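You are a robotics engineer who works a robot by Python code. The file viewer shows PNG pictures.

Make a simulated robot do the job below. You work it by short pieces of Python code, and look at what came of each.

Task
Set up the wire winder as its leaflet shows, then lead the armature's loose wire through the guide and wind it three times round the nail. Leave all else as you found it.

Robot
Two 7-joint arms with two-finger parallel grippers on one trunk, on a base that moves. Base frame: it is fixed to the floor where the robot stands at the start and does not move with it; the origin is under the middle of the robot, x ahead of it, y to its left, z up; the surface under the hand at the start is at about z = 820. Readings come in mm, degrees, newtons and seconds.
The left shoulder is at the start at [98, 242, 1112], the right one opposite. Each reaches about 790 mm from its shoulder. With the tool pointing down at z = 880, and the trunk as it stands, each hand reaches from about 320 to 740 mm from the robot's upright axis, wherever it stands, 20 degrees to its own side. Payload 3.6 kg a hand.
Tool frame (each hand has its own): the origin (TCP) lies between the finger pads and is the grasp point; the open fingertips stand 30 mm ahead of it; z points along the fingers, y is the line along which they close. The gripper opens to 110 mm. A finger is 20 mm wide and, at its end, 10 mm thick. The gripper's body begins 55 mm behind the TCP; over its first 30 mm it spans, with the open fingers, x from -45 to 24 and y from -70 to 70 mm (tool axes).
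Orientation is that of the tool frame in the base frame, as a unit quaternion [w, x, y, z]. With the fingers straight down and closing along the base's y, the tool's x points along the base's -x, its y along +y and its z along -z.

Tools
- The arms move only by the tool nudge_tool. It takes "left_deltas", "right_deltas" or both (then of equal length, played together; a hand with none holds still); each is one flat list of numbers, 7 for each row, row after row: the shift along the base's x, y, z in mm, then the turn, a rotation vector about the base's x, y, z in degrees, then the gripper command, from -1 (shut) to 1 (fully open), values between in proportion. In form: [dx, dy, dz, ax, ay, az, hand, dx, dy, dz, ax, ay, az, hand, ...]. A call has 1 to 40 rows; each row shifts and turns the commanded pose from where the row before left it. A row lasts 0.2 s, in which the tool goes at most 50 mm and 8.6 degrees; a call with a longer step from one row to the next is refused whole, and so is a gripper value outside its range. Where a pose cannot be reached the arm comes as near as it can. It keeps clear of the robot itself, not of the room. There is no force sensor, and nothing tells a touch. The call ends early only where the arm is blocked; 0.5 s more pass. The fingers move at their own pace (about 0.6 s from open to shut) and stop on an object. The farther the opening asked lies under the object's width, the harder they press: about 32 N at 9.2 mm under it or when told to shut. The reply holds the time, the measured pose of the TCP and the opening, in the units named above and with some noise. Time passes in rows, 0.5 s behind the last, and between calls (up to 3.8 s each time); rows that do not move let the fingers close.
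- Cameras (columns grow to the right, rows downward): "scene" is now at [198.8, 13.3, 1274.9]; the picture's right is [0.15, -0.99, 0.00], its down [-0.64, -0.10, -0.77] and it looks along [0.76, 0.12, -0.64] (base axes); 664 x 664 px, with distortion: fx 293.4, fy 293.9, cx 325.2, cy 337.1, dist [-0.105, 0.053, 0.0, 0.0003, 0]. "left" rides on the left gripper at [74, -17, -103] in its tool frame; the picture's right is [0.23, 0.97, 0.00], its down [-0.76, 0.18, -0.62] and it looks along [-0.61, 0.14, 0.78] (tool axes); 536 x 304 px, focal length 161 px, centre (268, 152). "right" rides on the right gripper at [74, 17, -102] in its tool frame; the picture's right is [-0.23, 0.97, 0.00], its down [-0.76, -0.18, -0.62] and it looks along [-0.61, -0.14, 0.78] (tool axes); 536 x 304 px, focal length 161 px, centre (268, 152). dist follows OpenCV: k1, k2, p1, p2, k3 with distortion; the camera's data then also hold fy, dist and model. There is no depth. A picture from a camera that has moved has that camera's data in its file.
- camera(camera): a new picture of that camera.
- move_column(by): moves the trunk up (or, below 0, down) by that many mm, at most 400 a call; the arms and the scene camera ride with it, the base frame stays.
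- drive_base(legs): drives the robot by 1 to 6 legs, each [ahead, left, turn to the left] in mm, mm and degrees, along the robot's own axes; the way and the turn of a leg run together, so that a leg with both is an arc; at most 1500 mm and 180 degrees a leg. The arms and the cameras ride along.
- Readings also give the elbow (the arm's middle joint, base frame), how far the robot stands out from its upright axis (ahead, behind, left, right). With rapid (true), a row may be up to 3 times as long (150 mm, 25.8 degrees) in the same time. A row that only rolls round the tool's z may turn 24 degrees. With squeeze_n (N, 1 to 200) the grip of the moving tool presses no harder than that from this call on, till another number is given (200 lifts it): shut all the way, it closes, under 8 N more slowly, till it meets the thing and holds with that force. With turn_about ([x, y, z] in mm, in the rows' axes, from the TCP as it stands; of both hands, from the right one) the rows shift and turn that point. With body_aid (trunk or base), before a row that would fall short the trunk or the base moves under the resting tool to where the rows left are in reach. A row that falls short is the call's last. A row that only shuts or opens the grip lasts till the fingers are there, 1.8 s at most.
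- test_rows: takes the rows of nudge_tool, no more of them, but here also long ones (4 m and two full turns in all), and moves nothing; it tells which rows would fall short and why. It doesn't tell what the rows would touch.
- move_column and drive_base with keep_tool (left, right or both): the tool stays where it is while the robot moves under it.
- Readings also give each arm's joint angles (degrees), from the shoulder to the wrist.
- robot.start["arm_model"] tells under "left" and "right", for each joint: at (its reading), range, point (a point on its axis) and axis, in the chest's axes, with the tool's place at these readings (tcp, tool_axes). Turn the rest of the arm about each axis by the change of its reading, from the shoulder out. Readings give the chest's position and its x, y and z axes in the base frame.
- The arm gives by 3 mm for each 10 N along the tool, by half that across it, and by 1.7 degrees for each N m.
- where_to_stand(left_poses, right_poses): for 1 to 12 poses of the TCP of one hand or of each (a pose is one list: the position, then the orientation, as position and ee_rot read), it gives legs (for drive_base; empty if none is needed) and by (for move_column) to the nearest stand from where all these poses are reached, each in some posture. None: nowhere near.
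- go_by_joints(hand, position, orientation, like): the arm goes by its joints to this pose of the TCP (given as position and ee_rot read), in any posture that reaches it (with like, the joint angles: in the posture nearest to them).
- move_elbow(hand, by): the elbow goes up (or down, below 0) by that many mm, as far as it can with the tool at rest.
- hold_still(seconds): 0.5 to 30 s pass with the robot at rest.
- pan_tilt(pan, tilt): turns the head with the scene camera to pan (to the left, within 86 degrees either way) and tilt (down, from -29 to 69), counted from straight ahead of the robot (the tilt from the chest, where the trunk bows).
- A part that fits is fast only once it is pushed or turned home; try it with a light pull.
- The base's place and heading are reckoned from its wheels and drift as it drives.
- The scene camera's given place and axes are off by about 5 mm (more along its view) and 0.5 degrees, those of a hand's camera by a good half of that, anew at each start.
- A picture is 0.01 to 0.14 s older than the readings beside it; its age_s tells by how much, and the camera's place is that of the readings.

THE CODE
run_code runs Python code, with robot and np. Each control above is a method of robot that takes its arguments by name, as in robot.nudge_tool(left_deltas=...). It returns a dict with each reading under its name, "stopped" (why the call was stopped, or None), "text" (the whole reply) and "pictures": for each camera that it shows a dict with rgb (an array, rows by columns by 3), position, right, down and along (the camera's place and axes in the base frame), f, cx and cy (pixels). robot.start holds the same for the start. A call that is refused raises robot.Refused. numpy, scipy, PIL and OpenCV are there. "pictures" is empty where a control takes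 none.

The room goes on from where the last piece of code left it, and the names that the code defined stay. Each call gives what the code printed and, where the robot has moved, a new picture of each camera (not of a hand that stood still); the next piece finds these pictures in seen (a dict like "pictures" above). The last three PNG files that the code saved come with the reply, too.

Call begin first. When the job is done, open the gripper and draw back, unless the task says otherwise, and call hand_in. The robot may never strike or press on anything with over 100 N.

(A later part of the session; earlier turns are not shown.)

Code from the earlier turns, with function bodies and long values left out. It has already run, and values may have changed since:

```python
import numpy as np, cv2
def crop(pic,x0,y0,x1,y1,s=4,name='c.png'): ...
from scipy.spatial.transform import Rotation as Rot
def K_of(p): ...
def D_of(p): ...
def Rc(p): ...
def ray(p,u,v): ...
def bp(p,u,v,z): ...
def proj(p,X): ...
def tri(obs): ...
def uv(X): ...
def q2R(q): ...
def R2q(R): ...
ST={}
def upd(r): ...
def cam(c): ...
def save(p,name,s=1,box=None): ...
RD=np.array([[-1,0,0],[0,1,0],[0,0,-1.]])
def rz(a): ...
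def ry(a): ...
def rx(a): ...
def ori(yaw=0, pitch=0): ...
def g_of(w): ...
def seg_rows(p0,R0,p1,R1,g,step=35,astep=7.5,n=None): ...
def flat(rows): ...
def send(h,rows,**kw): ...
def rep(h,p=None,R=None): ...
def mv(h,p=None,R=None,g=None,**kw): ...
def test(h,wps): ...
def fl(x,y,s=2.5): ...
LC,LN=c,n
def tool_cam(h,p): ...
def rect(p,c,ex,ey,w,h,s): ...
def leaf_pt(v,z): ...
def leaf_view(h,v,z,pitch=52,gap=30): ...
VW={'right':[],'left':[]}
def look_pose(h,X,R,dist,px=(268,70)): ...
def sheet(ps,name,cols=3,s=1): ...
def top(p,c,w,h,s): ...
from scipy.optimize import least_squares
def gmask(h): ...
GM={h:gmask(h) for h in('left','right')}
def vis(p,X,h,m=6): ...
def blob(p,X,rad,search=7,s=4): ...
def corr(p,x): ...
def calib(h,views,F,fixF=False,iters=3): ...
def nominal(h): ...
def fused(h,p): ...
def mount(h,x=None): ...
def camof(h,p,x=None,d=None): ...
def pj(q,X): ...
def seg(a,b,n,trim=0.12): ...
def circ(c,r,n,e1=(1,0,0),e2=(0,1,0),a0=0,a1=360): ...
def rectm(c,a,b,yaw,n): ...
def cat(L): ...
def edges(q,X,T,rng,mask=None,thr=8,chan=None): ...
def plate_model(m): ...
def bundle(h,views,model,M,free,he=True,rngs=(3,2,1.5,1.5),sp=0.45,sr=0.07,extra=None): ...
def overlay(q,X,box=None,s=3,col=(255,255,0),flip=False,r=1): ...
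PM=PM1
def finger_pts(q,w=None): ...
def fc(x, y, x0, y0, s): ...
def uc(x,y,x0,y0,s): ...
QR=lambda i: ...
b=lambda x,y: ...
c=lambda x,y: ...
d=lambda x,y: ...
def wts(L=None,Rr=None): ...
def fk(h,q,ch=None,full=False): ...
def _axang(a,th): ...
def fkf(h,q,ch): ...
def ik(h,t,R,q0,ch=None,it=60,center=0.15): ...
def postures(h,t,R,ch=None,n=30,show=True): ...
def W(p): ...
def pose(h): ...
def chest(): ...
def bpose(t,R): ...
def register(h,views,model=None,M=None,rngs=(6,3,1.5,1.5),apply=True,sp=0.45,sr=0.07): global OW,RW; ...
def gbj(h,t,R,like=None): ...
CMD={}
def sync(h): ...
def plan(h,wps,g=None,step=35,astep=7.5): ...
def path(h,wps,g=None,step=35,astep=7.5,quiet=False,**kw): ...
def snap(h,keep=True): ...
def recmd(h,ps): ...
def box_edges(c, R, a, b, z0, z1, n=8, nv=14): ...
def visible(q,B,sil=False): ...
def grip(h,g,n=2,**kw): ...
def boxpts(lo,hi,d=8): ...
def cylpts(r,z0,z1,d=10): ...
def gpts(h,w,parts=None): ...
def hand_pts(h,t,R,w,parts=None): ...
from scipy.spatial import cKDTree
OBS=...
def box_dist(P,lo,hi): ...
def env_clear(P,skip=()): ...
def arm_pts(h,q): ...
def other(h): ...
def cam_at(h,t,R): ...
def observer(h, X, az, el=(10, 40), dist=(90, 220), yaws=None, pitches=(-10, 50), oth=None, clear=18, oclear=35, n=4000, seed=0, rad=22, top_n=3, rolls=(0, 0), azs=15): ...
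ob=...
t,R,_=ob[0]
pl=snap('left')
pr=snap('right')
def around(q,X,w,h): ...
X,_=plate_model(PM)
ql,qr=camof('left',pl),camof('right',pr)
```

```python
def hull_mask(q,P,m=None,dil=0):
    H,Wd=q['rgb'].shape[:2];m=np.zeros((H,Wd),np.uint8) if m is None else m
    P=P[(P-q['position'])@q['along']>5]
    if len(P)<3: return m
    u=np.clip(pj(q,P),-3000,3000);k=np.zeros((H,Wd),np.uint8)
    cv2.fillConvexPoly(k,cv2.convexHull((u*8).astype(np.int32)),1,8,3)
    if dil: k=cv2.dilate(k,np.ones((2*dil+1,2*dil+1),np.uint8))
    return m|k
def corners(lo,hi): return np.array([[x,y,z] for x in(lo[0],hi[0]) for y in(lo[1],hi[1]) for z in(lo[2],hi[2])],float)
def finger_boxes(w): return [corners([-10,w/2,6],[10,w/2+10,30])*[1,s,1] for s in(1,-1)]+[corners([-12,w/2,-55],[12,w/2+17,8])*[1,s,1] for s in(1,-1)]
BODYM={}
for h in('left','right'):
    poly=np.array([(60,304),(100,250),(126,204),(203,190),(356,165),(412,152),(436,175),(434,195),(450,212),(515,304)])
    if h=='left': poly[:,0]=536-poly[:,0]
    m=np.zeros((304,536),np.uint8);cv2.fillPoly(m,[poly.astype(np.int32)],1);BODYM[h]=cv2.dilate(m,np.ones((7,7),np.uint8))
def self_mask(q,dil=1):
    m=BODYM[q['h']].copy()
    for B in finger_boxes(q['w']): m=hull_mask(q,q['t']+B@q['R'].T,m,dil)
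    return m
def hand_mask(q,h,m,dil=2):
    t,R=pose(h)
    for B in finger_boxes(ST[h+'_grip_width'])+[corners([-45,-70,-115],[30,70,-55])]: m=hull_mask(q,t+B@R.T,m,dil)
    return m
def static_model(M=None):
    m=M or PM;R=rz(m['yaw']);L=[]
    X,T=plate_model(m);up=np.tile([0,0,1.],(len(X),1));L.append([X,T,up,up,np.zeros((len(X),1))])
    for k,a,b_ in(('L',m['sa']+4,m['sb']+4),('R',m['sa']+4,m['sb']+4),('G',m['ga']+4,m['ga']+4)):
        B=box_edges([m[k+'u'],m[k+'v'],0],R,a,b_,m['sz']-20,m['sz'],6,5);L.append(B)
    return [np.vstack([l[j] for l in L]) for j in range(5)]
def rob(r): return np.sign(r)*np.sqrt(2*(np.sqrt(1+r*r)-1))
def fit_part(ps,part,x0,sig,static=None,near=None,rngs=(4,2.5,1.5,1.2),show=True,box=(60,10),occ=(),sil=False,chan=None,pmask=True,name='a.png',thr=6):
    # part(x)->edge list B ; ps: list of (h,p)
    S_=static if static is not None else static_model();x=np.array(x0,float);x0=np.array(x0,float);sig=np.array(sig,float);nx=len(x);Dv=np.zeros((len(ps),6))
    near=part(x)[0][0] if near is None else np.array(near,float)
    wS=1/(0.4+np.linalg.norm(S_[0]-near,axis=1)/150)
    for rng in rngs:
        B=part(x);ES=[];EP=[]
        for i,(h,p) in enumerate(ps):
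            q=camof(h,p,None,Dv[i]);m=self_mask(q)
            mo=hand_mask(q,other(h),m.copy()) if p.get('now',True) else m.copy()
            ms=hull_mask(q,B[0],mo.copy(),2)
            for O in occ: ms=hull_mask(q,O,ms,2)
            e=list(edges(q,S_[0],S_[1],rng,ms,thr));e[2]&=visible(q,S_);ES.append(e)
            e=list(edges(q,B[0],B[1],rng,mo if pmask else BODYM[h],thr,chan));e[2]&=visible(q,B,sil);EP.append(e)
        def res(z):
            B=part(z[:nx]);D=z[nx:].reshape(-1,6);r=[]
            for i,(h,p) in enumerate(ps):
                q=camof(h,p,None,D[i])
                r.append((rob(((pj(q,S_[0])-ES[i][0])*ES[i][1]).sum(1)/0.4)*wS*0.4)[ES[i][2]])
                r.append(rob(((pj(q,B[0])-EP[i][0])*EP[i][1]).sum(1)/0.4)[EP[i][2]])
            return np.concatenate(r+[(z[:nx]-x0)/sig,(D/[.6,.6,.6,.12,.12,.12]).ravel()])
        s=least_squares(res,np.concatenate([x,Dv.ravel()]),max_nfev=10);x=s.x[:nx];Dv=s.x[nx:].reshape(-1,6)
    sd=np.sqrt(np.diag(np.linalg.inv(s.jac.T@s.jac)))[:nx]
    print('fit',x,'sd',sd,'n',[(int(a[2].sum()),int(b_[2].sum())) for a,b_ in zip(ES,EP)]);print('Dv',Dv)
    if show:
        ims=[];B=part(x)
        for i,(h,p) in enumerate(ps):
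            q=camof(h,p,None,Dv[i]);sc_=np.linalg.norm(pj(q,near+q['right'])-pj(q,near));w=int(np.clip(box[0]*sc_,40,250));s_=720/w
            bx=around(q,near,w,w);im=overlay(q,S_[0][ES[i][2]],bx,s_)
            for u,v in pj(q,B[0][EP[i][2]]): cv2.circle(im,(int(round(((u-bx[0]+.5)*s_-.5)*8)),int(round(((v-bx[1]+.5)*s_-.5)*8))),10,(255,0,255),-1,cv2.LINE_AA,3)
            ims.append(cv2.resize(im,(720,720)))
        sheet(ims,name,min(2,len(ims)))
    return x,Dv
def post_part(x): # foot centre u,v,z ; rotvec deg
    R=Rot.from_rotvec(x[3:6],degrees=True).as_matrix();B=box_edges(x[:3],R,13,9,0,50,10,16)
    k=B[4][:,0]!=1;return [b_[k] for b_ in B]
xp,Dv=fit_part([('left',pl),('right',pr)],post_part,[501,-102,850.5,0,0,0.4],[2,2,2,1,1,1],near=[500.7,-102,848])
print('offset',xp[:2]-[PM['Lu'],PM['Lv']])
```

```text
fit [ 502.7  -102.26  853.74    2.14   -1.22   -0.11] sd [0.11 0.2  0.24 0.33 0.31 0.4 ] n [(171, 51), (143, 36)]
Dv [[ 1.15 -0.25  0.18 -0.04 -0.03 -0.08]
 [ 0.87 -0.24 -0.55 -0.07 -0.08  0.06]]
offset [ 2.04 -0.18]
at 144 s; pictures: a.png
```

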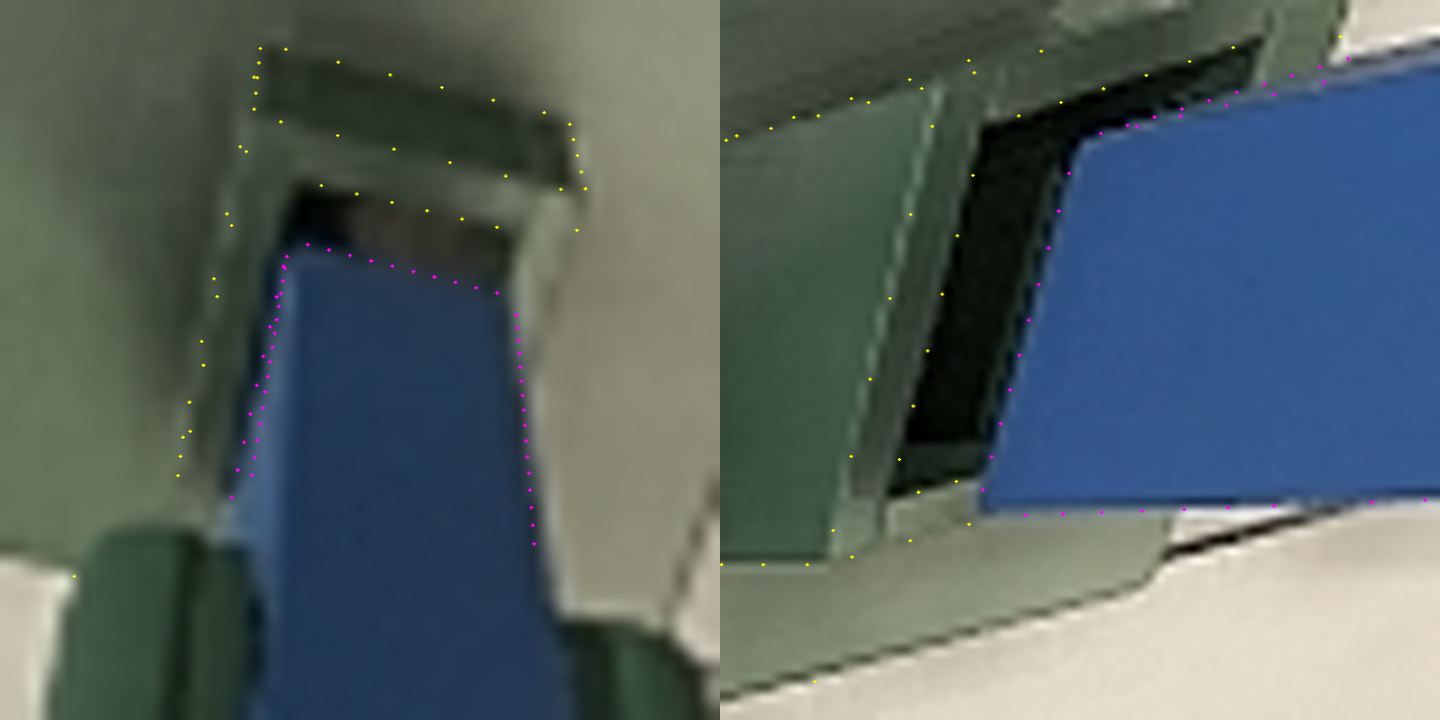

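```python
blue=lambda im: im[...,2]-0.5*(im[...,0]+im[...,1])
def post_part(x):
    R=Rot.from_rotvec(x[3:6],degrees=True).as_matrix();B=box_edges(x[:3],R,x[6],x[7],0,50,10,16)
    k=B[4][:,0]!=1;return [b_[k] for b_ in B]
xp,Dv=fit_part([('left',pl),('right',pr)],post_part,[501,-102,852,0,0,0.4,13,9],[2,2,2,.5,.7,.5,.3,.2],near=[500.7,-102,848],sil=True,chan=blue)
print('offset',xp[:2]-[PM['Lu'],PM['Lv']],camof('left',pl,None,Dv[0])['t'])
```

```text
fit [ 502.74 -102.38  853.28    0.14   -0.17   -0.1    12.61    8.85] sd [0.13 0.21 0.27 0.36 0.37 0.39 0.08 0.11] n [(172, 35), (142, 33)]
Dv [[ 1.16 -0.1   0.61 -0.01 -0.05 -0.1 ]
 [ 0.86 -0.19 -0.64 -0.07 -0.08  0.08]]
offset [ 2.08 -0.31] [ 501.7  -102.28  931.14]
at 144 s; pictures: a.png
```

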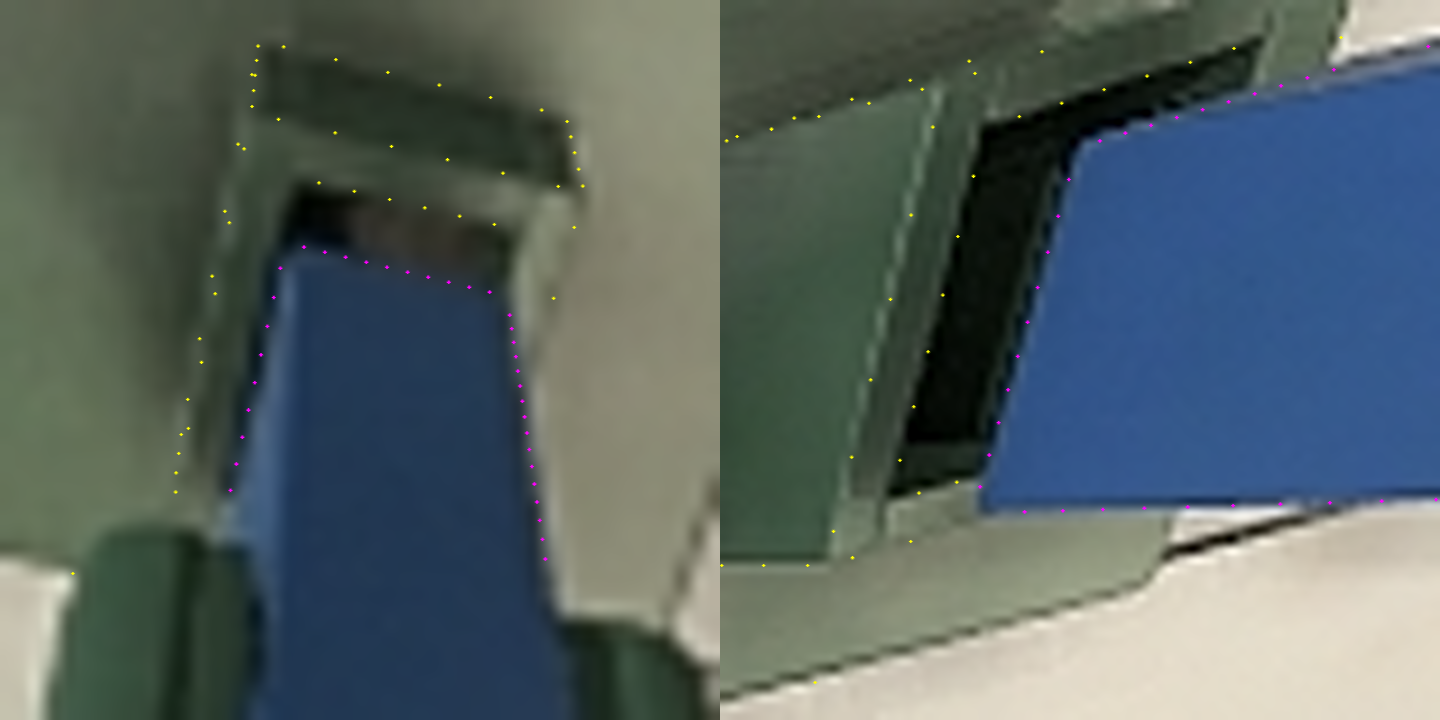

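```python
def rel(h,d,rv=None,**kw):
    R=None if rv is None else Rot.from_rotvec(rv,degrees=True).as_matrix()@CMD[h][1]
    return mv(h,CMD[h][0]+np.array(d,float),R,**kw)
rel('left',[-2.08,0.31,-5],[0,0,0.3],step=3)
pl=snap('left');pr=snap('right')
xp,Dv=fit_part([('left',pl),('right',pr)],post_part,[500.7,-102,848.3,0,0,0.2,12.7,8.85],[2,2,2,.5,.7,.5,.3,.2],near=[500.7,-102,848],sil=True,chan=blue)
print('offset',xp[:2]-[PM['Lu'],PM['Lv']],camof('left',pl,None,Dv[0])['t'])
```

```text
left at [ 500.9 -102.5  925.1] w=17.8 err [ 2.4 -0.8  0.1] rot [ 0.2 -0.2 -0.3] j [136.3, 26.1, -104.1, 118.5, -95.8, 93.0, -120.1]
fit [ 500.53 -102.72  848.76    0.19   -0.15    0.02   12.69    8.79] sd [0.14 0.21 0.27 0.36 0.35 0.39 0.08 0.11] n [(171, 35), (131, 32)]
Dv [[ 0.12 -0.32  0.18 -0.03 -0.02 -0.06]
 [ 0.77 -0.22 -0.56 -0.08 -0.07  0.08]]
offset [-0.12 -0.64] [ 499.76 -102.65  926.24]
at 144 s; pictures: scene, left, a.png
```

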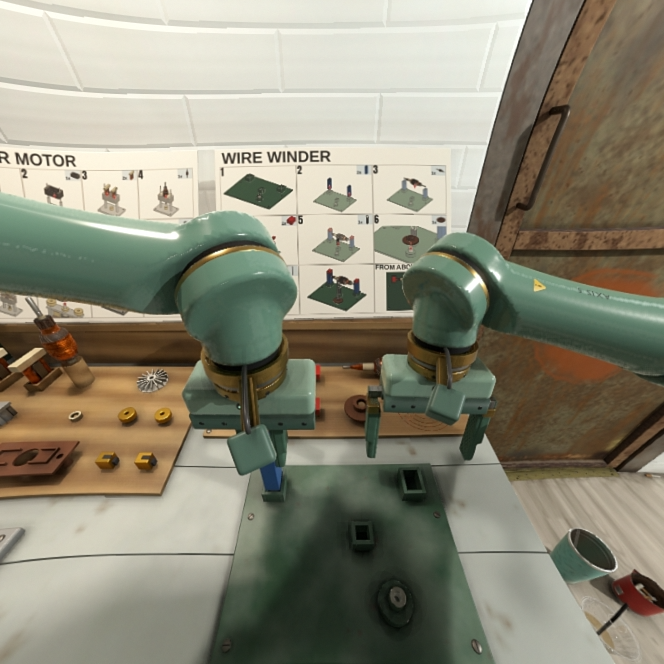

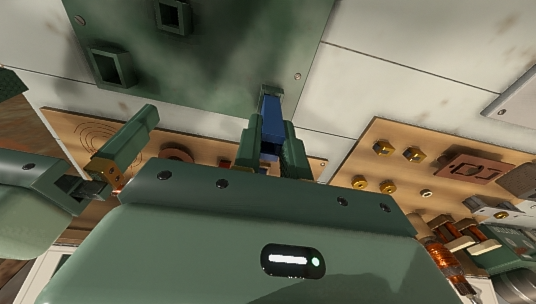

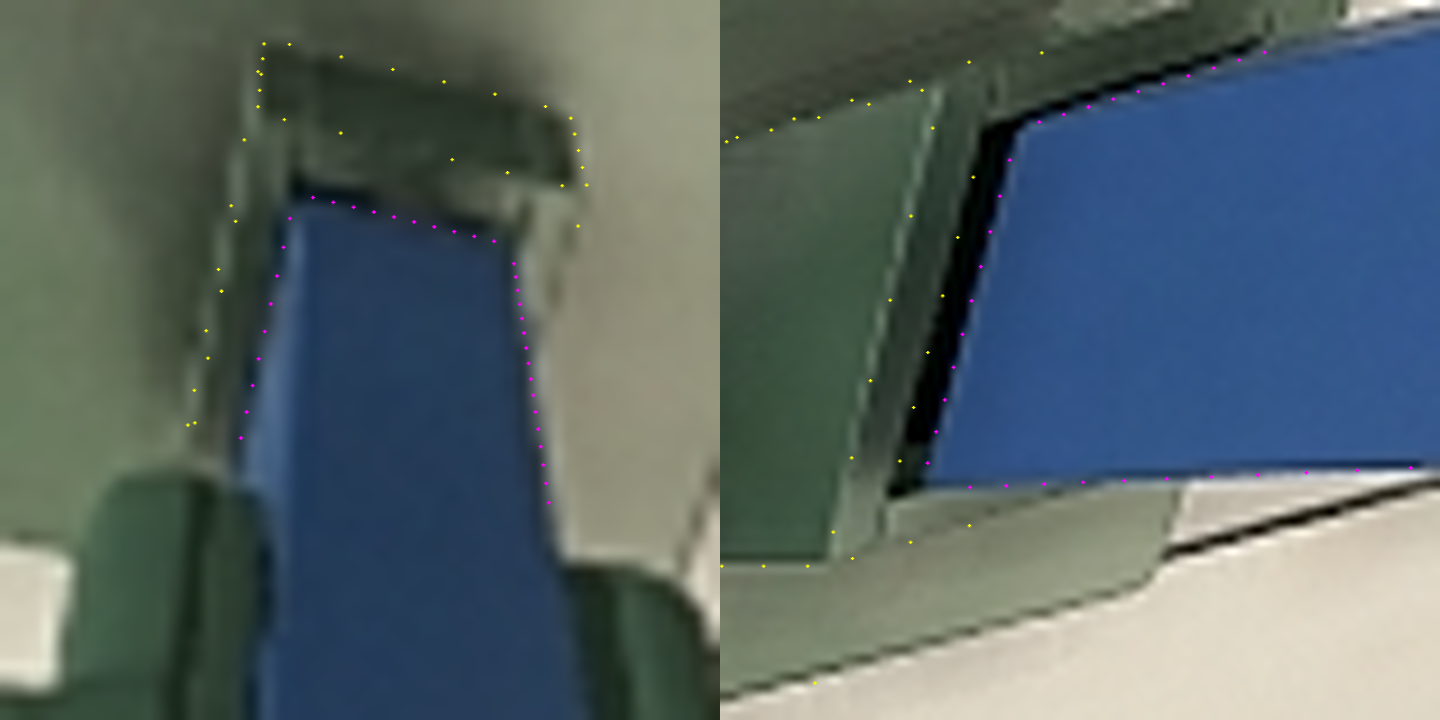

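```python
rel('left',[0.1,0.55,0],[0,0,0.2])
rel('left',[0,0,-6],step=1.5)
pl=snap('left');pr=snap('right')
ql,qr=camof('left',pl),camof('right',pr)
sheet([overlay(ql,None,around(ql,[500,-102,850],70,70),10),overlay(qr,None,around(qr,[500,-102,850],140,140),5)],'a.png',2)
print(fk('left',ST['left_joint angles'])[0]-CMD['left'][0], ql['t']-CMD['left'][0])
```

```text
left at [ 501.1 -101.9  926.2] w=17.8 err [ 2.4 -0.7  1.2] rot [ 0.1 -0.  -0.1] j [136.3, 26.1, -104.1, 118.3, -95.8, 93.0, -119.8]
left at [ 499.7 -101.8  921.5] w=17.8 err [ 1.  -0.6  2.5] rot [ 0.1 -0.1 -0.1] j [135.7, 26.0, -104.4, 118.6, -96.3, 92.5, -119.2]
[-0.04 -0.66  2.62] [ 0.2  -0.92  1.84]
at 146 s; pictures: scene, left, a.png
```

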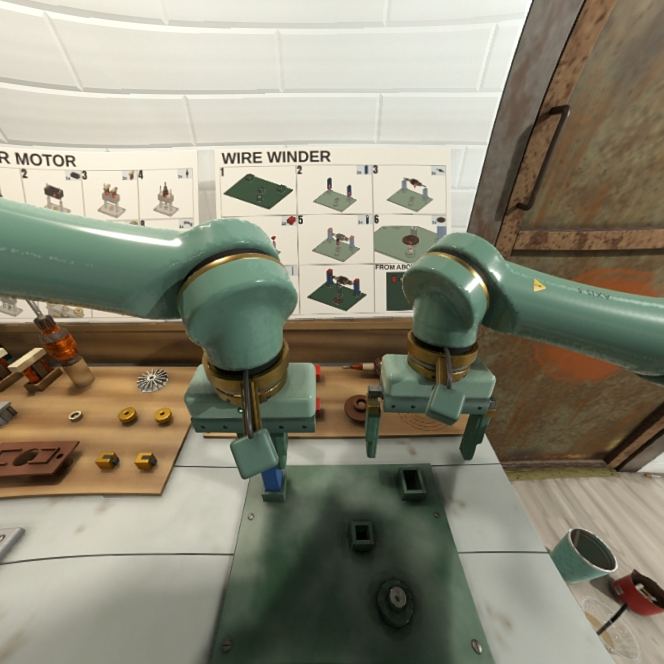

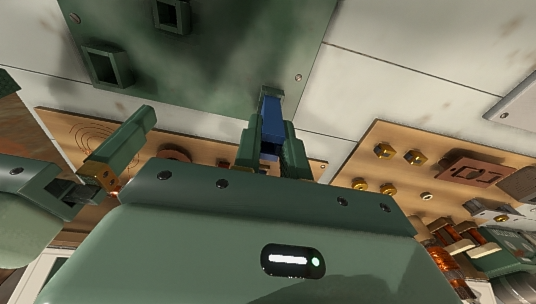

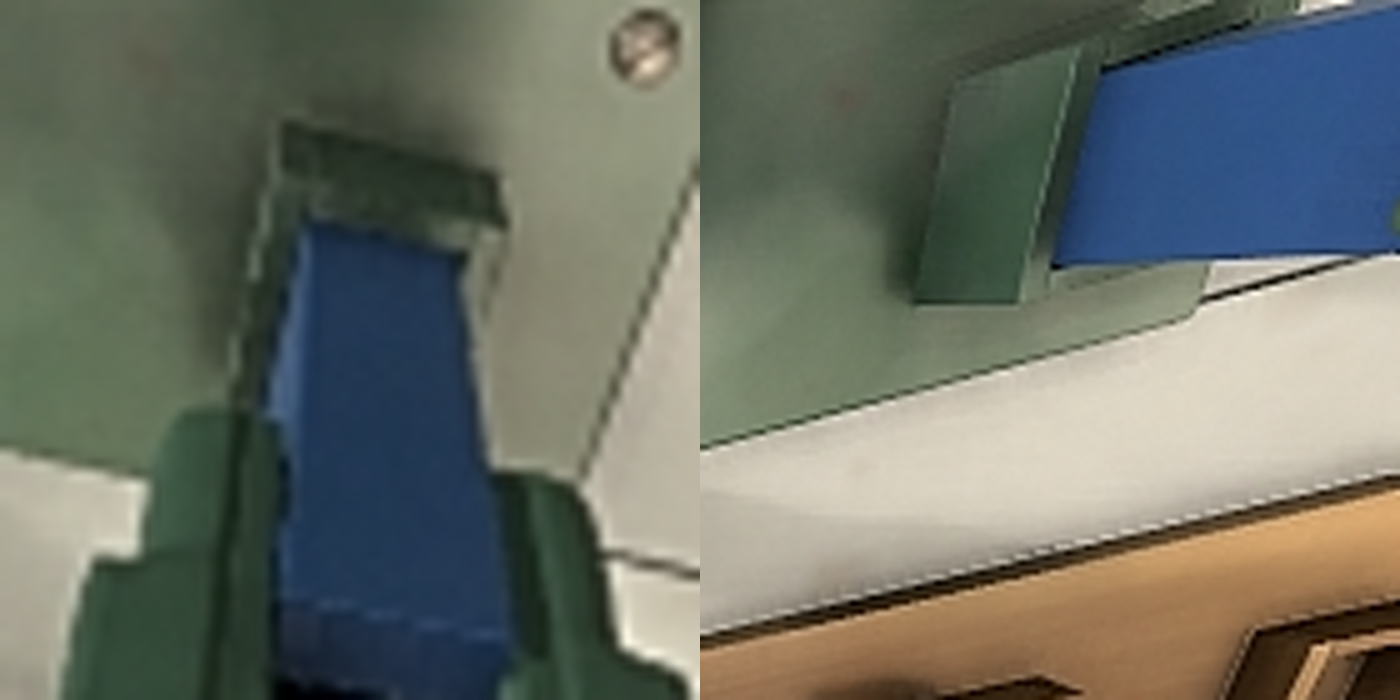

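```python
def lag(h):
    t,R=fk(h,ST[h+'_joint angles']);return (t+pose(h)[0])/2-CMD[h][0]
def push(h,steps,d=(0,0,-1),maxlag=9):
    d=np.array(d,float);l0=None
    for s in steps:
        rel(h,d*s,step=1.5,quiet=True);l=lag(h)
        print('cmd',CMD[h][0].round(1),'lag',l.round(1),'fkz',fk(h,ST[h+'_joint angles'])[0].round(1),'w',ST[h+'_grip_width'])
        if -l@d>maxlag: break
push('left',[4,4,4,3,2,2,2,2])
pl=snap('left');pr=snap('right')
ql,qr=camof('left',pl),camof('right',pr)
sheet([overlay(ql,None,around(ql,[500,-102,870],100,100),7),overlay(qr,None,around(qr,[500,-102,850],140,140),5)],'a.png',2)
```

```text
cmd [ 498.7 -101.2  915. ] lag [ 0.6 -0.8  1.8] fkz [ 498.  -101.4  917.5] w 17.8
cmd [ 498.7 -101.2  911. ] lag [ 0.7 -0.8  1.7] fkz [ 498.9 -101.7  913.9] w 17.8
cmd [ 498.7 -101.2  907. ] lag [ 0.9 -0.7  1.2] fkz [ 498.8 -101.7  909.2] w 17.8
cmd [ 498.7 -101.2  904. ] lag [ 0.6 -0.9  1.7] fkz [ 498.4 -101.7  906.2] w 17.8
cmd [ 498.7 -101.2  902. ] lag [ 1.3 -0.5  3.1] fkz [ 498.9 -101.8  905.5] w 17.8
cmd [ 498.7 -101.2  900. ] lag [ 1.  -0.6  5.1] fkz [ 498.6 -101.9  905.5] w 17.8
cmd [ 498.7 -101.2  898. ] lag [ 0.8 -0.5  6.8] fkz [ 498.3 -101.8  905.2] w 17.8
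cmd [ 498.7 -101.2  896. ] lag [ 1.4 -1.2  9. ] fkz [ 499.6 -102.9  905.4] w 17.8
at 151 s; pictures: scene, left, a.png
```

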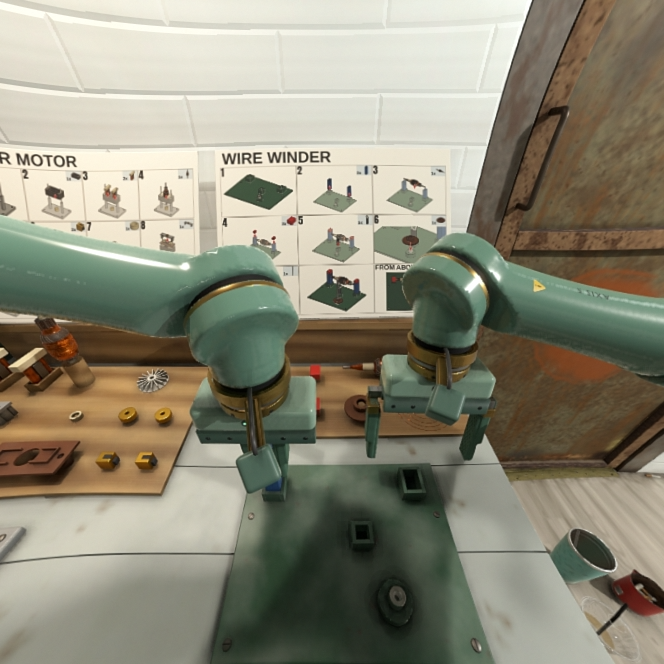

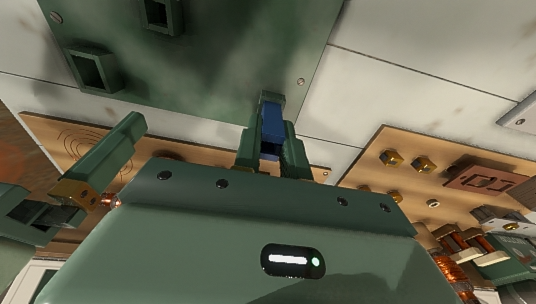

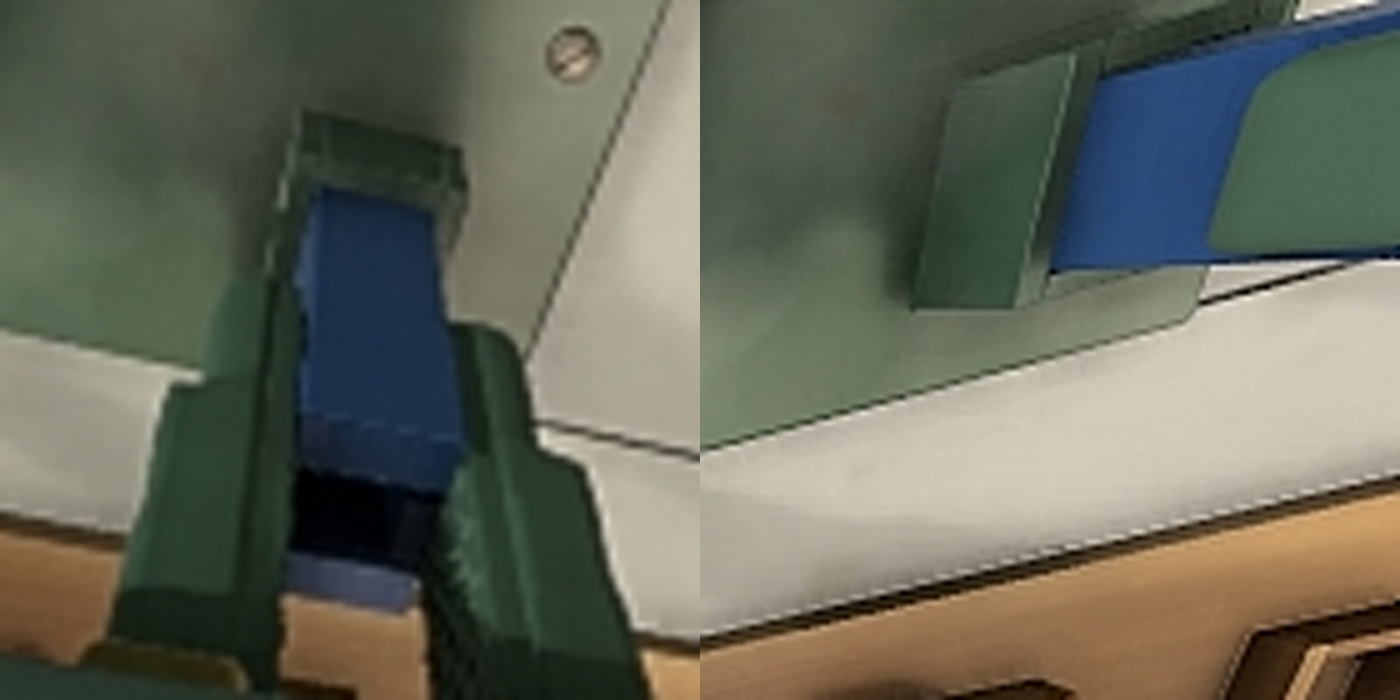

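```python
push('left',[7,1,1,1],d=(0,0,1))
```

```text
cmd [ 498.7 -101.2  903. ] lag [ 0.8 -0.3  1.8] fkz [ 498.4 -101.7  905. ] w 17.8
cmd [ 498.7 -101.2  904. ] lag [ 0.8 -0.6  0.8] fkz [ 499.1 -102.   905.7] w 17.8
cmd [ 498.7 -101.2  905. ] lag [ 0.6 -0.6  1.8] fkz [ 498.  -102.2  906.9] w 17.8
cmd [ 498.7 -101.2  906. ] lag [ 0.5 -0.7  1.5] fkz [ 498.1 -102.4  907.9] w 17.8
at 154 s; pictures: scene
```

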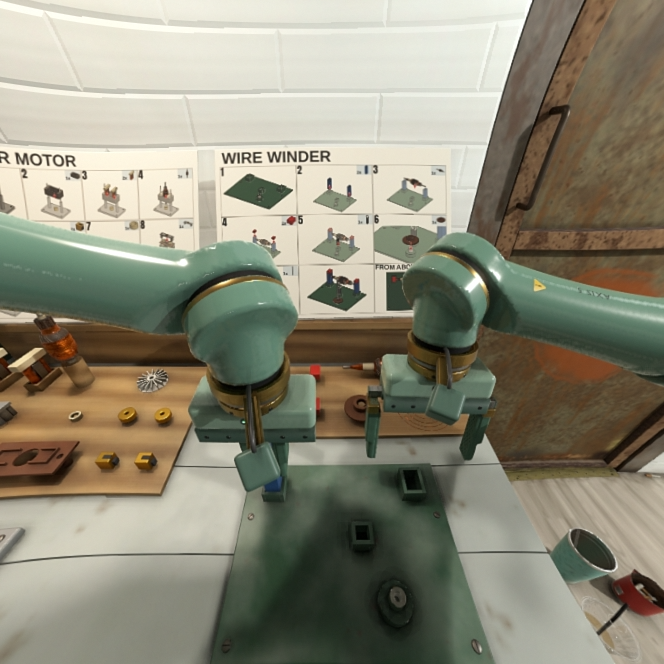

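```python
def base_model(m):
    L=[plate_model(m)]
    return cat(L)
def sockbase(x):
    L=[]
    for k,a,b_ in(('L',PM['sa'],PM['sb']),('R',PM['sa'],PM['sb']),('G',PM['ga'],PM['ga'])):
        L.append(box_edges([PM[k+'u'],PM[k+'v'],0],rz(PM['yaw']),a+x[1],b_+x[1],x[0],PM['sz'],8,5))
    return [np.vstack([l[j] for l in L]) for j in range(5)]
X,T=plate_model(PM);up=np.tile([0,0,1.],(len(X),1))
def fit_free(ps,part,x0,sig,rngs=(3,2,1.5),chan=None,sil=False,thr=5):
    x=np.array(x0,float);x0=x.copy();nx=len(x);Dv=np.zeros((len(ps),6));X,T=plate_model(PM)
    for rng in rngs:
        B=part(x);ES=[];EP=[]
        for i,(h,p) in enumerate(ps):
            q=camof(h,p,None,Dv[i]);m=self_mask(q,2)
            ES.append(edges(q,X,T,rng,m));e=list(edges(q,B[0],B[1],rng,m,thr,chan));e[2]&=visible(q,B,sil);EP.append(e)
        def res(z):
            B=part(z[:nx]);D=z[nx:].reshape(-1,6);r=[]
            for i,(h,p) in enumerate(ps):
                q=camof(h,p,None,D[i])
                r+= [rob(((pj(q,X)-ES[i][0])*ES[i][1]).sum(1)/0.4)[ES[i][2]],rob(((pj(q,B[0])-EP[i][0])*EP[i][1]).sum(1)/0.4)[EP[i][2]]]
            return np.concatenate(r+[(z[:nx]-x0)/sig,(D/[.6,.6,.6,.12,.12,.12]).ravel()])
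        s=least_squares(res,np.concatenate([x,Dv.ravel()]),max_nfev=10);x=s.x[:nx];Dv=s.x[nx:].reshape(-1,6)
    print('fit',x,'sd',np.sqrt(np.diag(np.linalg.inv(s.jac.T@s.jac)))[:nx],[int(e[2].sum()) for e in EP]);return x,Dv
ps=[('right',VW['right'][i]) for i in (14,15,17,18,19)]+[('left',VW['left'][i]) for i in (10,11)]
x,Dv=fit_free(ps,sockbase,[827,4],[3,1])
q=camof('right',VW['right'][18],None,Dv[3]);B=sockbase(x)
save(overlay(q,B[0][visible(q,B)],around(q,[502,-276,840],120,90),9,flip=True),'a.png')
```

```text
fit [826.46   3.9 ] sd [0.07 0.02] [125, 161, 17, 72, 114, 163, 183]
at 154 s; pictures: a.png
```

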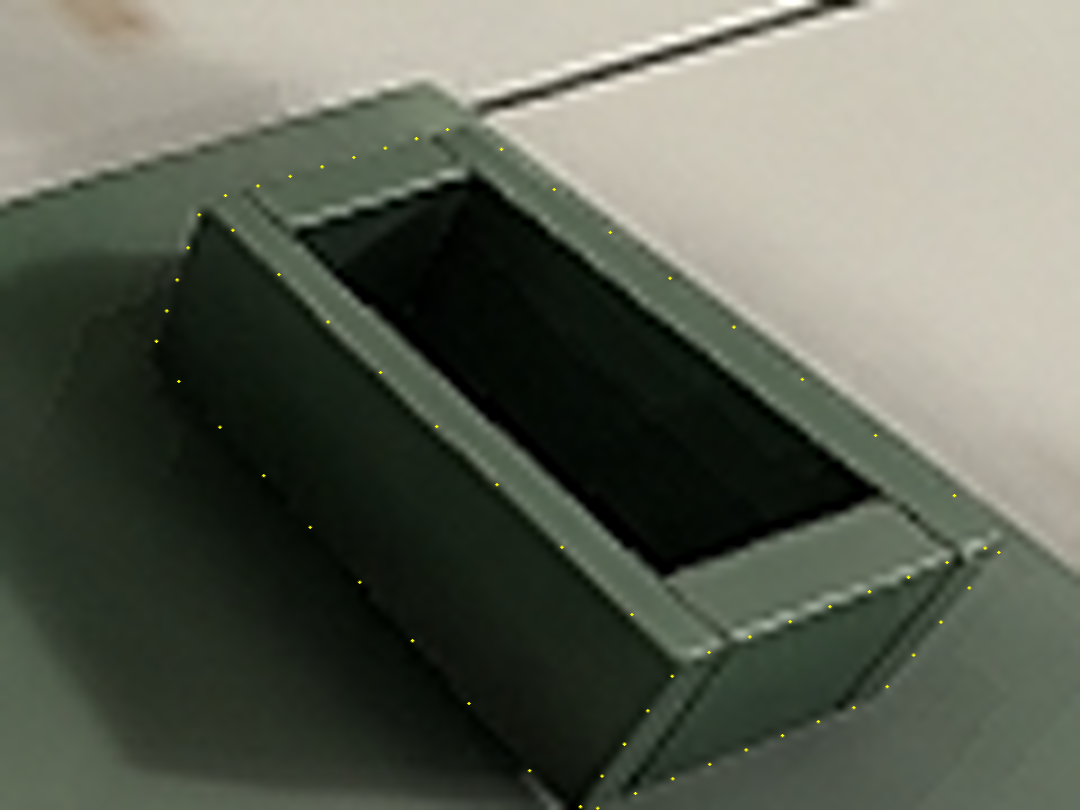

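```python
push('left',[5,4,3,2,1.5],maxlag=15)
push('left',[12.5,1.5,1.5],d=(0,0,1))
```

```text
cmd [ 498.7 -101.2  901. ] lag [ 0.6 -0.3  4.1] fkz [ 498.5 -102.2  905.4] w 17.8
cmd [ 498.7 -101.2  897. ] lag [1.1 0.1 8.4] fkz [ 499.5 -101.3  906. ] w 17.8
cmd [ 498.7 -101.2  894. ] lag [ 0.4 -1.3 10.6] fkz [ 498.3 -103.8  904.6] w 17.8
cmd [ 498.7 -101.2  892. ] lag [ 0.5 -2.4 11.8] fkz [ 498.8 -104.   904.3] w 18.1
cmd [ 498.7 -101.2  890.5] lag [ 0.3 -2.3 13.2] fkz [ 498.6 -104.   904.3] w 17.5
cmd [ 498.7 -101.2  903. ] lag [ 0.4 -0.3  2.6] fkz [ 498.2 -101.6  905.3] w 17.4
cmd [ 498.7 -101.2  904.5] lag [-0.1 -0.1  2. ] fkz [ 497.6 -102.   906.7] w 17.4
cmd [ 498.7 -101.2  906. ] lag [ 0.5 -1.   2.2] fkz [ 498.1 -102.4  908.2] w 17.4
at 161 s; pictures: scene
```

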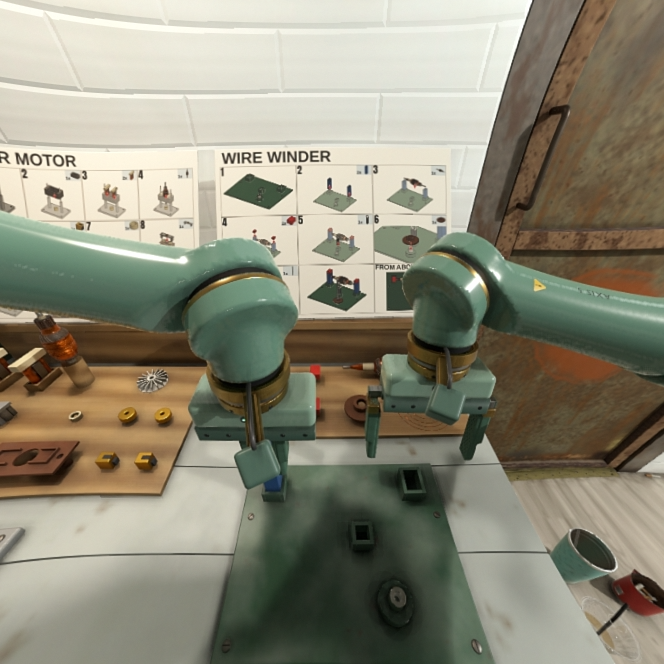

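```python
push('left',[3,2.5])
push('left',[1.5],d=(0,0,1))
grip('left',g_of(45),2)
rel('left',[0,0,55],step=15)
OBS['postL']=([487,-112,820],[515,-92,911])
pl=snap('left');pr=snap('right')
def post_full(x):
    R=Rot.from_rotvec(x[3:6],degrees=True).as_matrix();B=box_edges(x[:3],R,x[6],x[7],0,x[8],10,16)
    k=(B[4][:,0]!=2)&(B[0][:,2]>848);return [b_[k] for b_ in B]
ql=camof('left',pl);B=box_edges([500.66,-102.08,0],rz(.4),12.8,8.9,826.5,909.3)
save(overlay(ql,B[0][visible(ql,B)],around(ql,[500,-102,890],120,100),8),'a.png')
```

```text
cmd [ 498.7 -101.2  903. ] lag [-0.4 -1.   1.6] fkz [ 497.6 -102.4  904.9] w 17.4
cmd [ 498.7 -101.2  900.5] lag [-0.2 -0.9  3.4] fkz [ 497.8 -102.1  903.5] w 17.4
cmd [ 498.7 -101.2  902. ] lag [-0.1 -0.9  1.9] fkz [ 497.9 -102.1  903.4] w 17.4
left width 44.5
left at [ 500.3 -102.4  960. ] w=44.5 err [ 1.6 -1.1  3. ] rot [ 0.2 -0.3 -0.1] j [139.5, 26.4, -101.7, 116.3, -93.0, 97.1, -123.3]
at 165 s; pictures: scene, left, a.png
```

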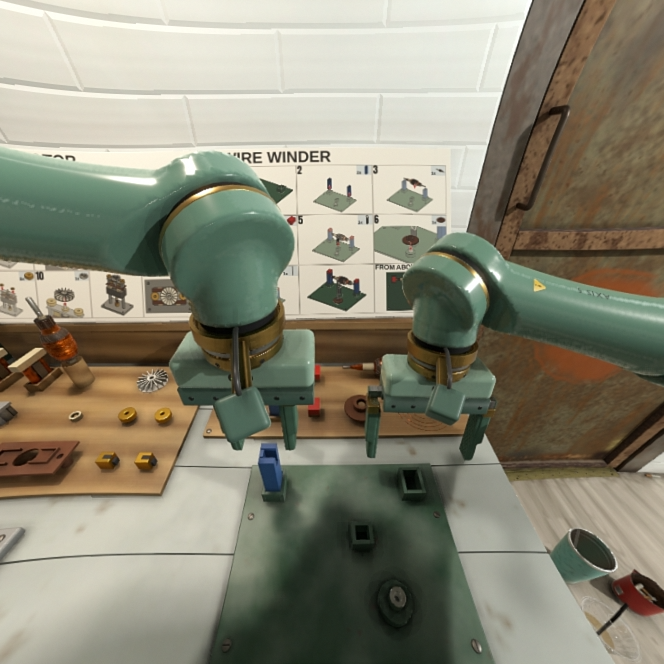

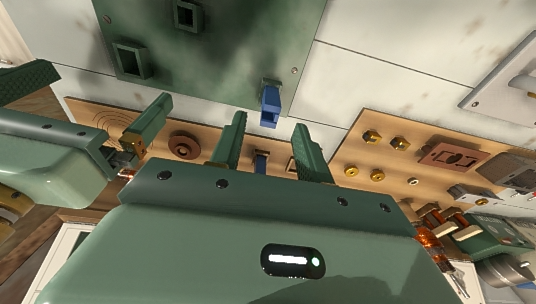

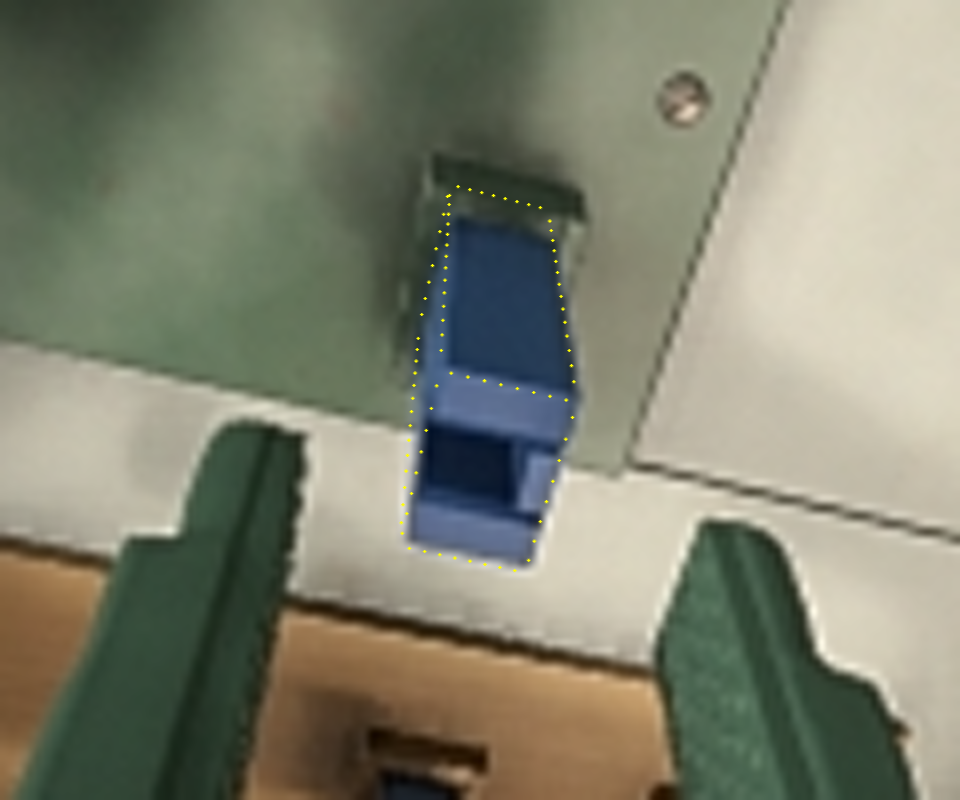

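```python
CMD['left']=(CMD['left'][0]+[0.9,-0.6,1.3],CMD['left'][1])
ob=observer('right',[501.9,-276,850],90,oth=[([501.9,-276,z],ori(180.4,0)) for z in(905,945)],n=20000,dist=(150,300),el=(10,45),oclear=25,pitches=(-10,60))
path('right',[([528,-300,930],None),([520,-480,950],ori(-3,-5))])
path('left',[([624.8,-88.4,958],ori(0.4,0))],g=g_of(45))
p=snap('left');q=camof('left',p);B=box_edges([624.8,-88.4,0],rz(.4),12.8,8.9,828,911)
save(overlay(q,B[0][visible(q,B)],around(q,[625,-88,890],120,100),8),'a.png')
```

```text
1.84 [ 531. -455.  895.] [-3. -9.  0.] [488.  30.] env 37 table oth 34 [ 130.   59. -108.  114. -108.  112. -161.]
1.72 [ 529. -451.  892.] [ 3. -7.  0.] [482.  57.] env 34 table oth 31 [ 131.   59. -109.  117. -109.  109. -163.]
1.62 [ 456. -465.  885.] [-178.    9.    0.] [ 29. 115.] env 27 table oth 44 [ 118.   70.  -93.  131. -117.  121.   17.]
right at [ 518.  -481.7  949.5] w=110.2 err [-2.  -1.7 -0.5] rot [0.3 0.1 0.1] j [121.1, 65.6, -85.4, 116.7, -121.8, 132.5, -172.6]
left at [624.5 -89.4 957.4] w=44.5 err [-0.3 -1.  -0.6] rot [ 0.1 -0.1 -0. ] j [136.7, 20.7, -109.8, 88.6, -93.6, 99.7, -148.3]
at 168 s; pictures: scene, right, left, a.png
```

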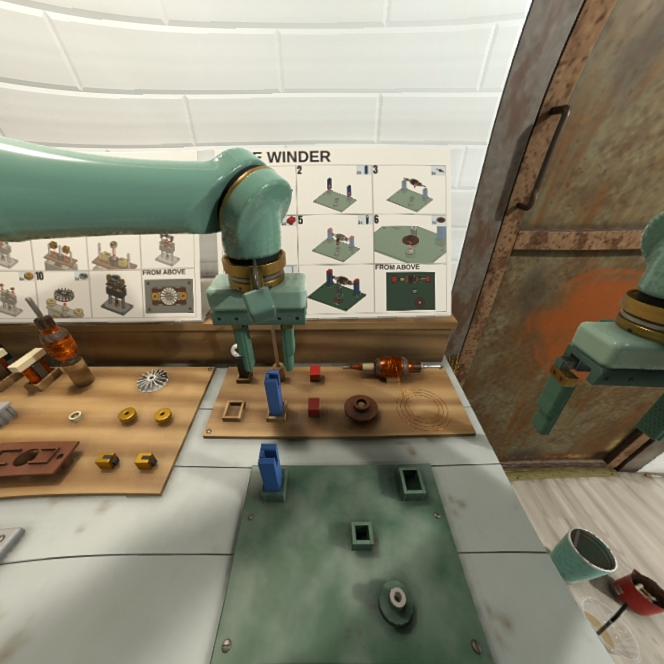

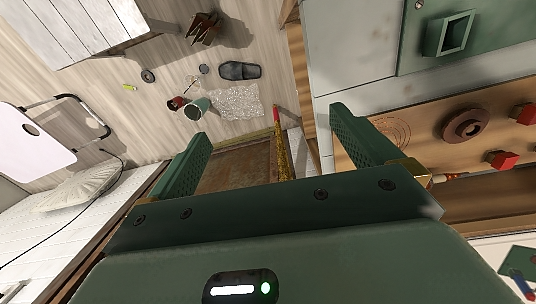

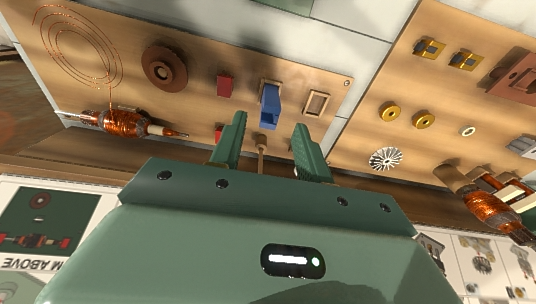

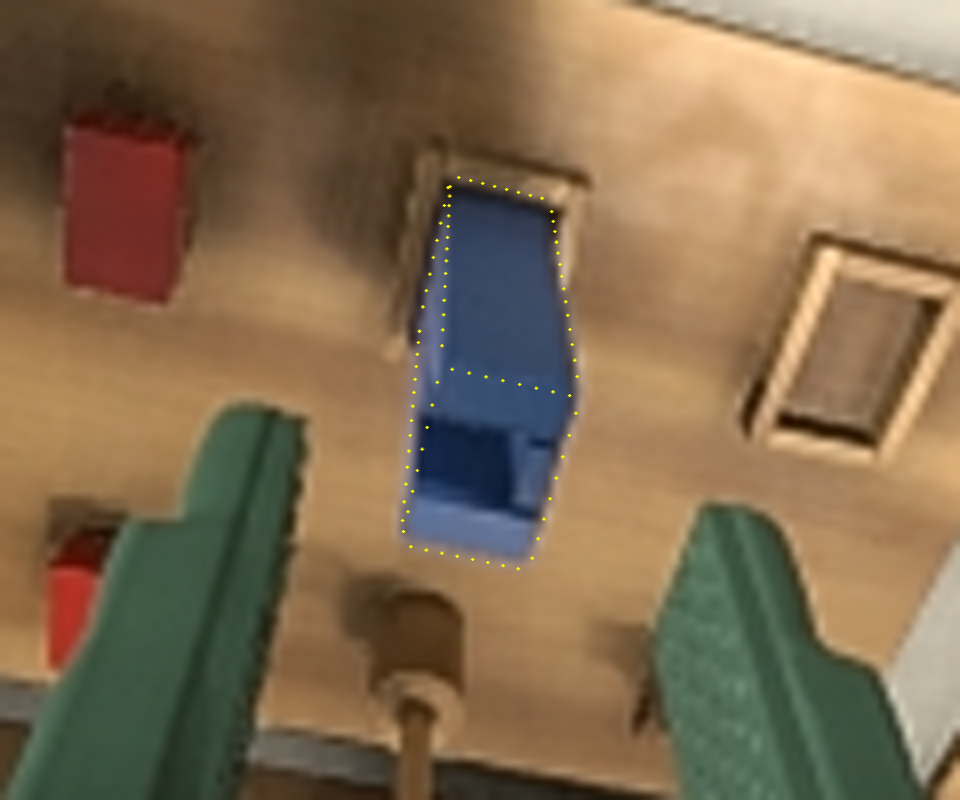

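```python
mv('left',[624.8,-88.4,905.5],step=15)
grip('left',g_of(26),1);grip('left',-1,3)
mv('left',[624.8,-88.4,950],step=10)
del OBS['postB']
path('left',[([590,-120,965],None),([530,-205,965],None),(None,ori(90)),(None,ori(180.4)),([501.86,-275.92,945],None)],astep=8.4)
mv('right',[531,-458,898],ori(-3,-9))
mv('left',[501.86,-275.92,929],step=8)
pl=snap('left');pr=snap('right')
xp,Dv=fit_part([('left',pl),('right',pr)],post_part,[501.9,-276,851.5,0,0,0.4,12.7,8.85],[2,2,2,.5,.7,.5,.2,.15],near=[501.9,-276,848],sil=True,chan=blue)
print('offset',xp[:2]-[PM['Ru'],PM['Rv']],camof('left',pl,None,Dv[0])['t'])
```

```text
left at [625.7 -87.8 905.9] w=44.5 err [0.9 0.6 0.4] rot [ 0.3 -0.4 -0.1] j [131.3, 21.3, -110.9, 91.6, -96.6, 93.6, -143.1]
left width 25.7
left width 17.5
left at [624.9 -88.4 949. ] w=17.5 err [ 0.1  0.  -1. ] rot [ 0.3 -0.3 -0.1] j [135.8, 20.8, -109.8, 89.2, -94.2, 98.7, -147.3]
left at [ 503.2 -277.1  945.4] w=17.5 err [ 1.3 -1.2  0.4] rot [ 0.2  0.2 -0.4] j [135.3, -5.5, -98.6, 87.5, -91.6, 97.4, 59.4]
right at [ 529.4 -458.5  896.2] w=110.2 err [-1.6 -0.5 -1.8] rot [-0.2  0.   0.2] j [113.6, 60.9, -86.3, 115.0, -121.4, 126.8, -166.8]
left at [ 501.6 -276.   929.7] w=17.5 err [-0.3 -0.1  0.7] rot [0.1 0.3 0.2] j [133.7, -5.3, -99.5, 88.8, -92.5, 95.6, 61.7]
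fit [ 501.92 -275.    852.54    0.16   -0.06    0.32   12.73    8.8 ] sd [0.11 0.18 0.22 0.34 0.38 0.37 0.08 0.1 ] n [(188, 35), (52, 29)]
Dv [[ 1.57 -0.2  -0.04  0.01 -0.09 -0.05]
 [ 0.8  -0.44  0.36  0.03 -0.01 -0.08]]
offset [0.06 0.92] [ 502.44 -275.31  929.94]
at 180 s; pictures: scene, right, left, a.png
```

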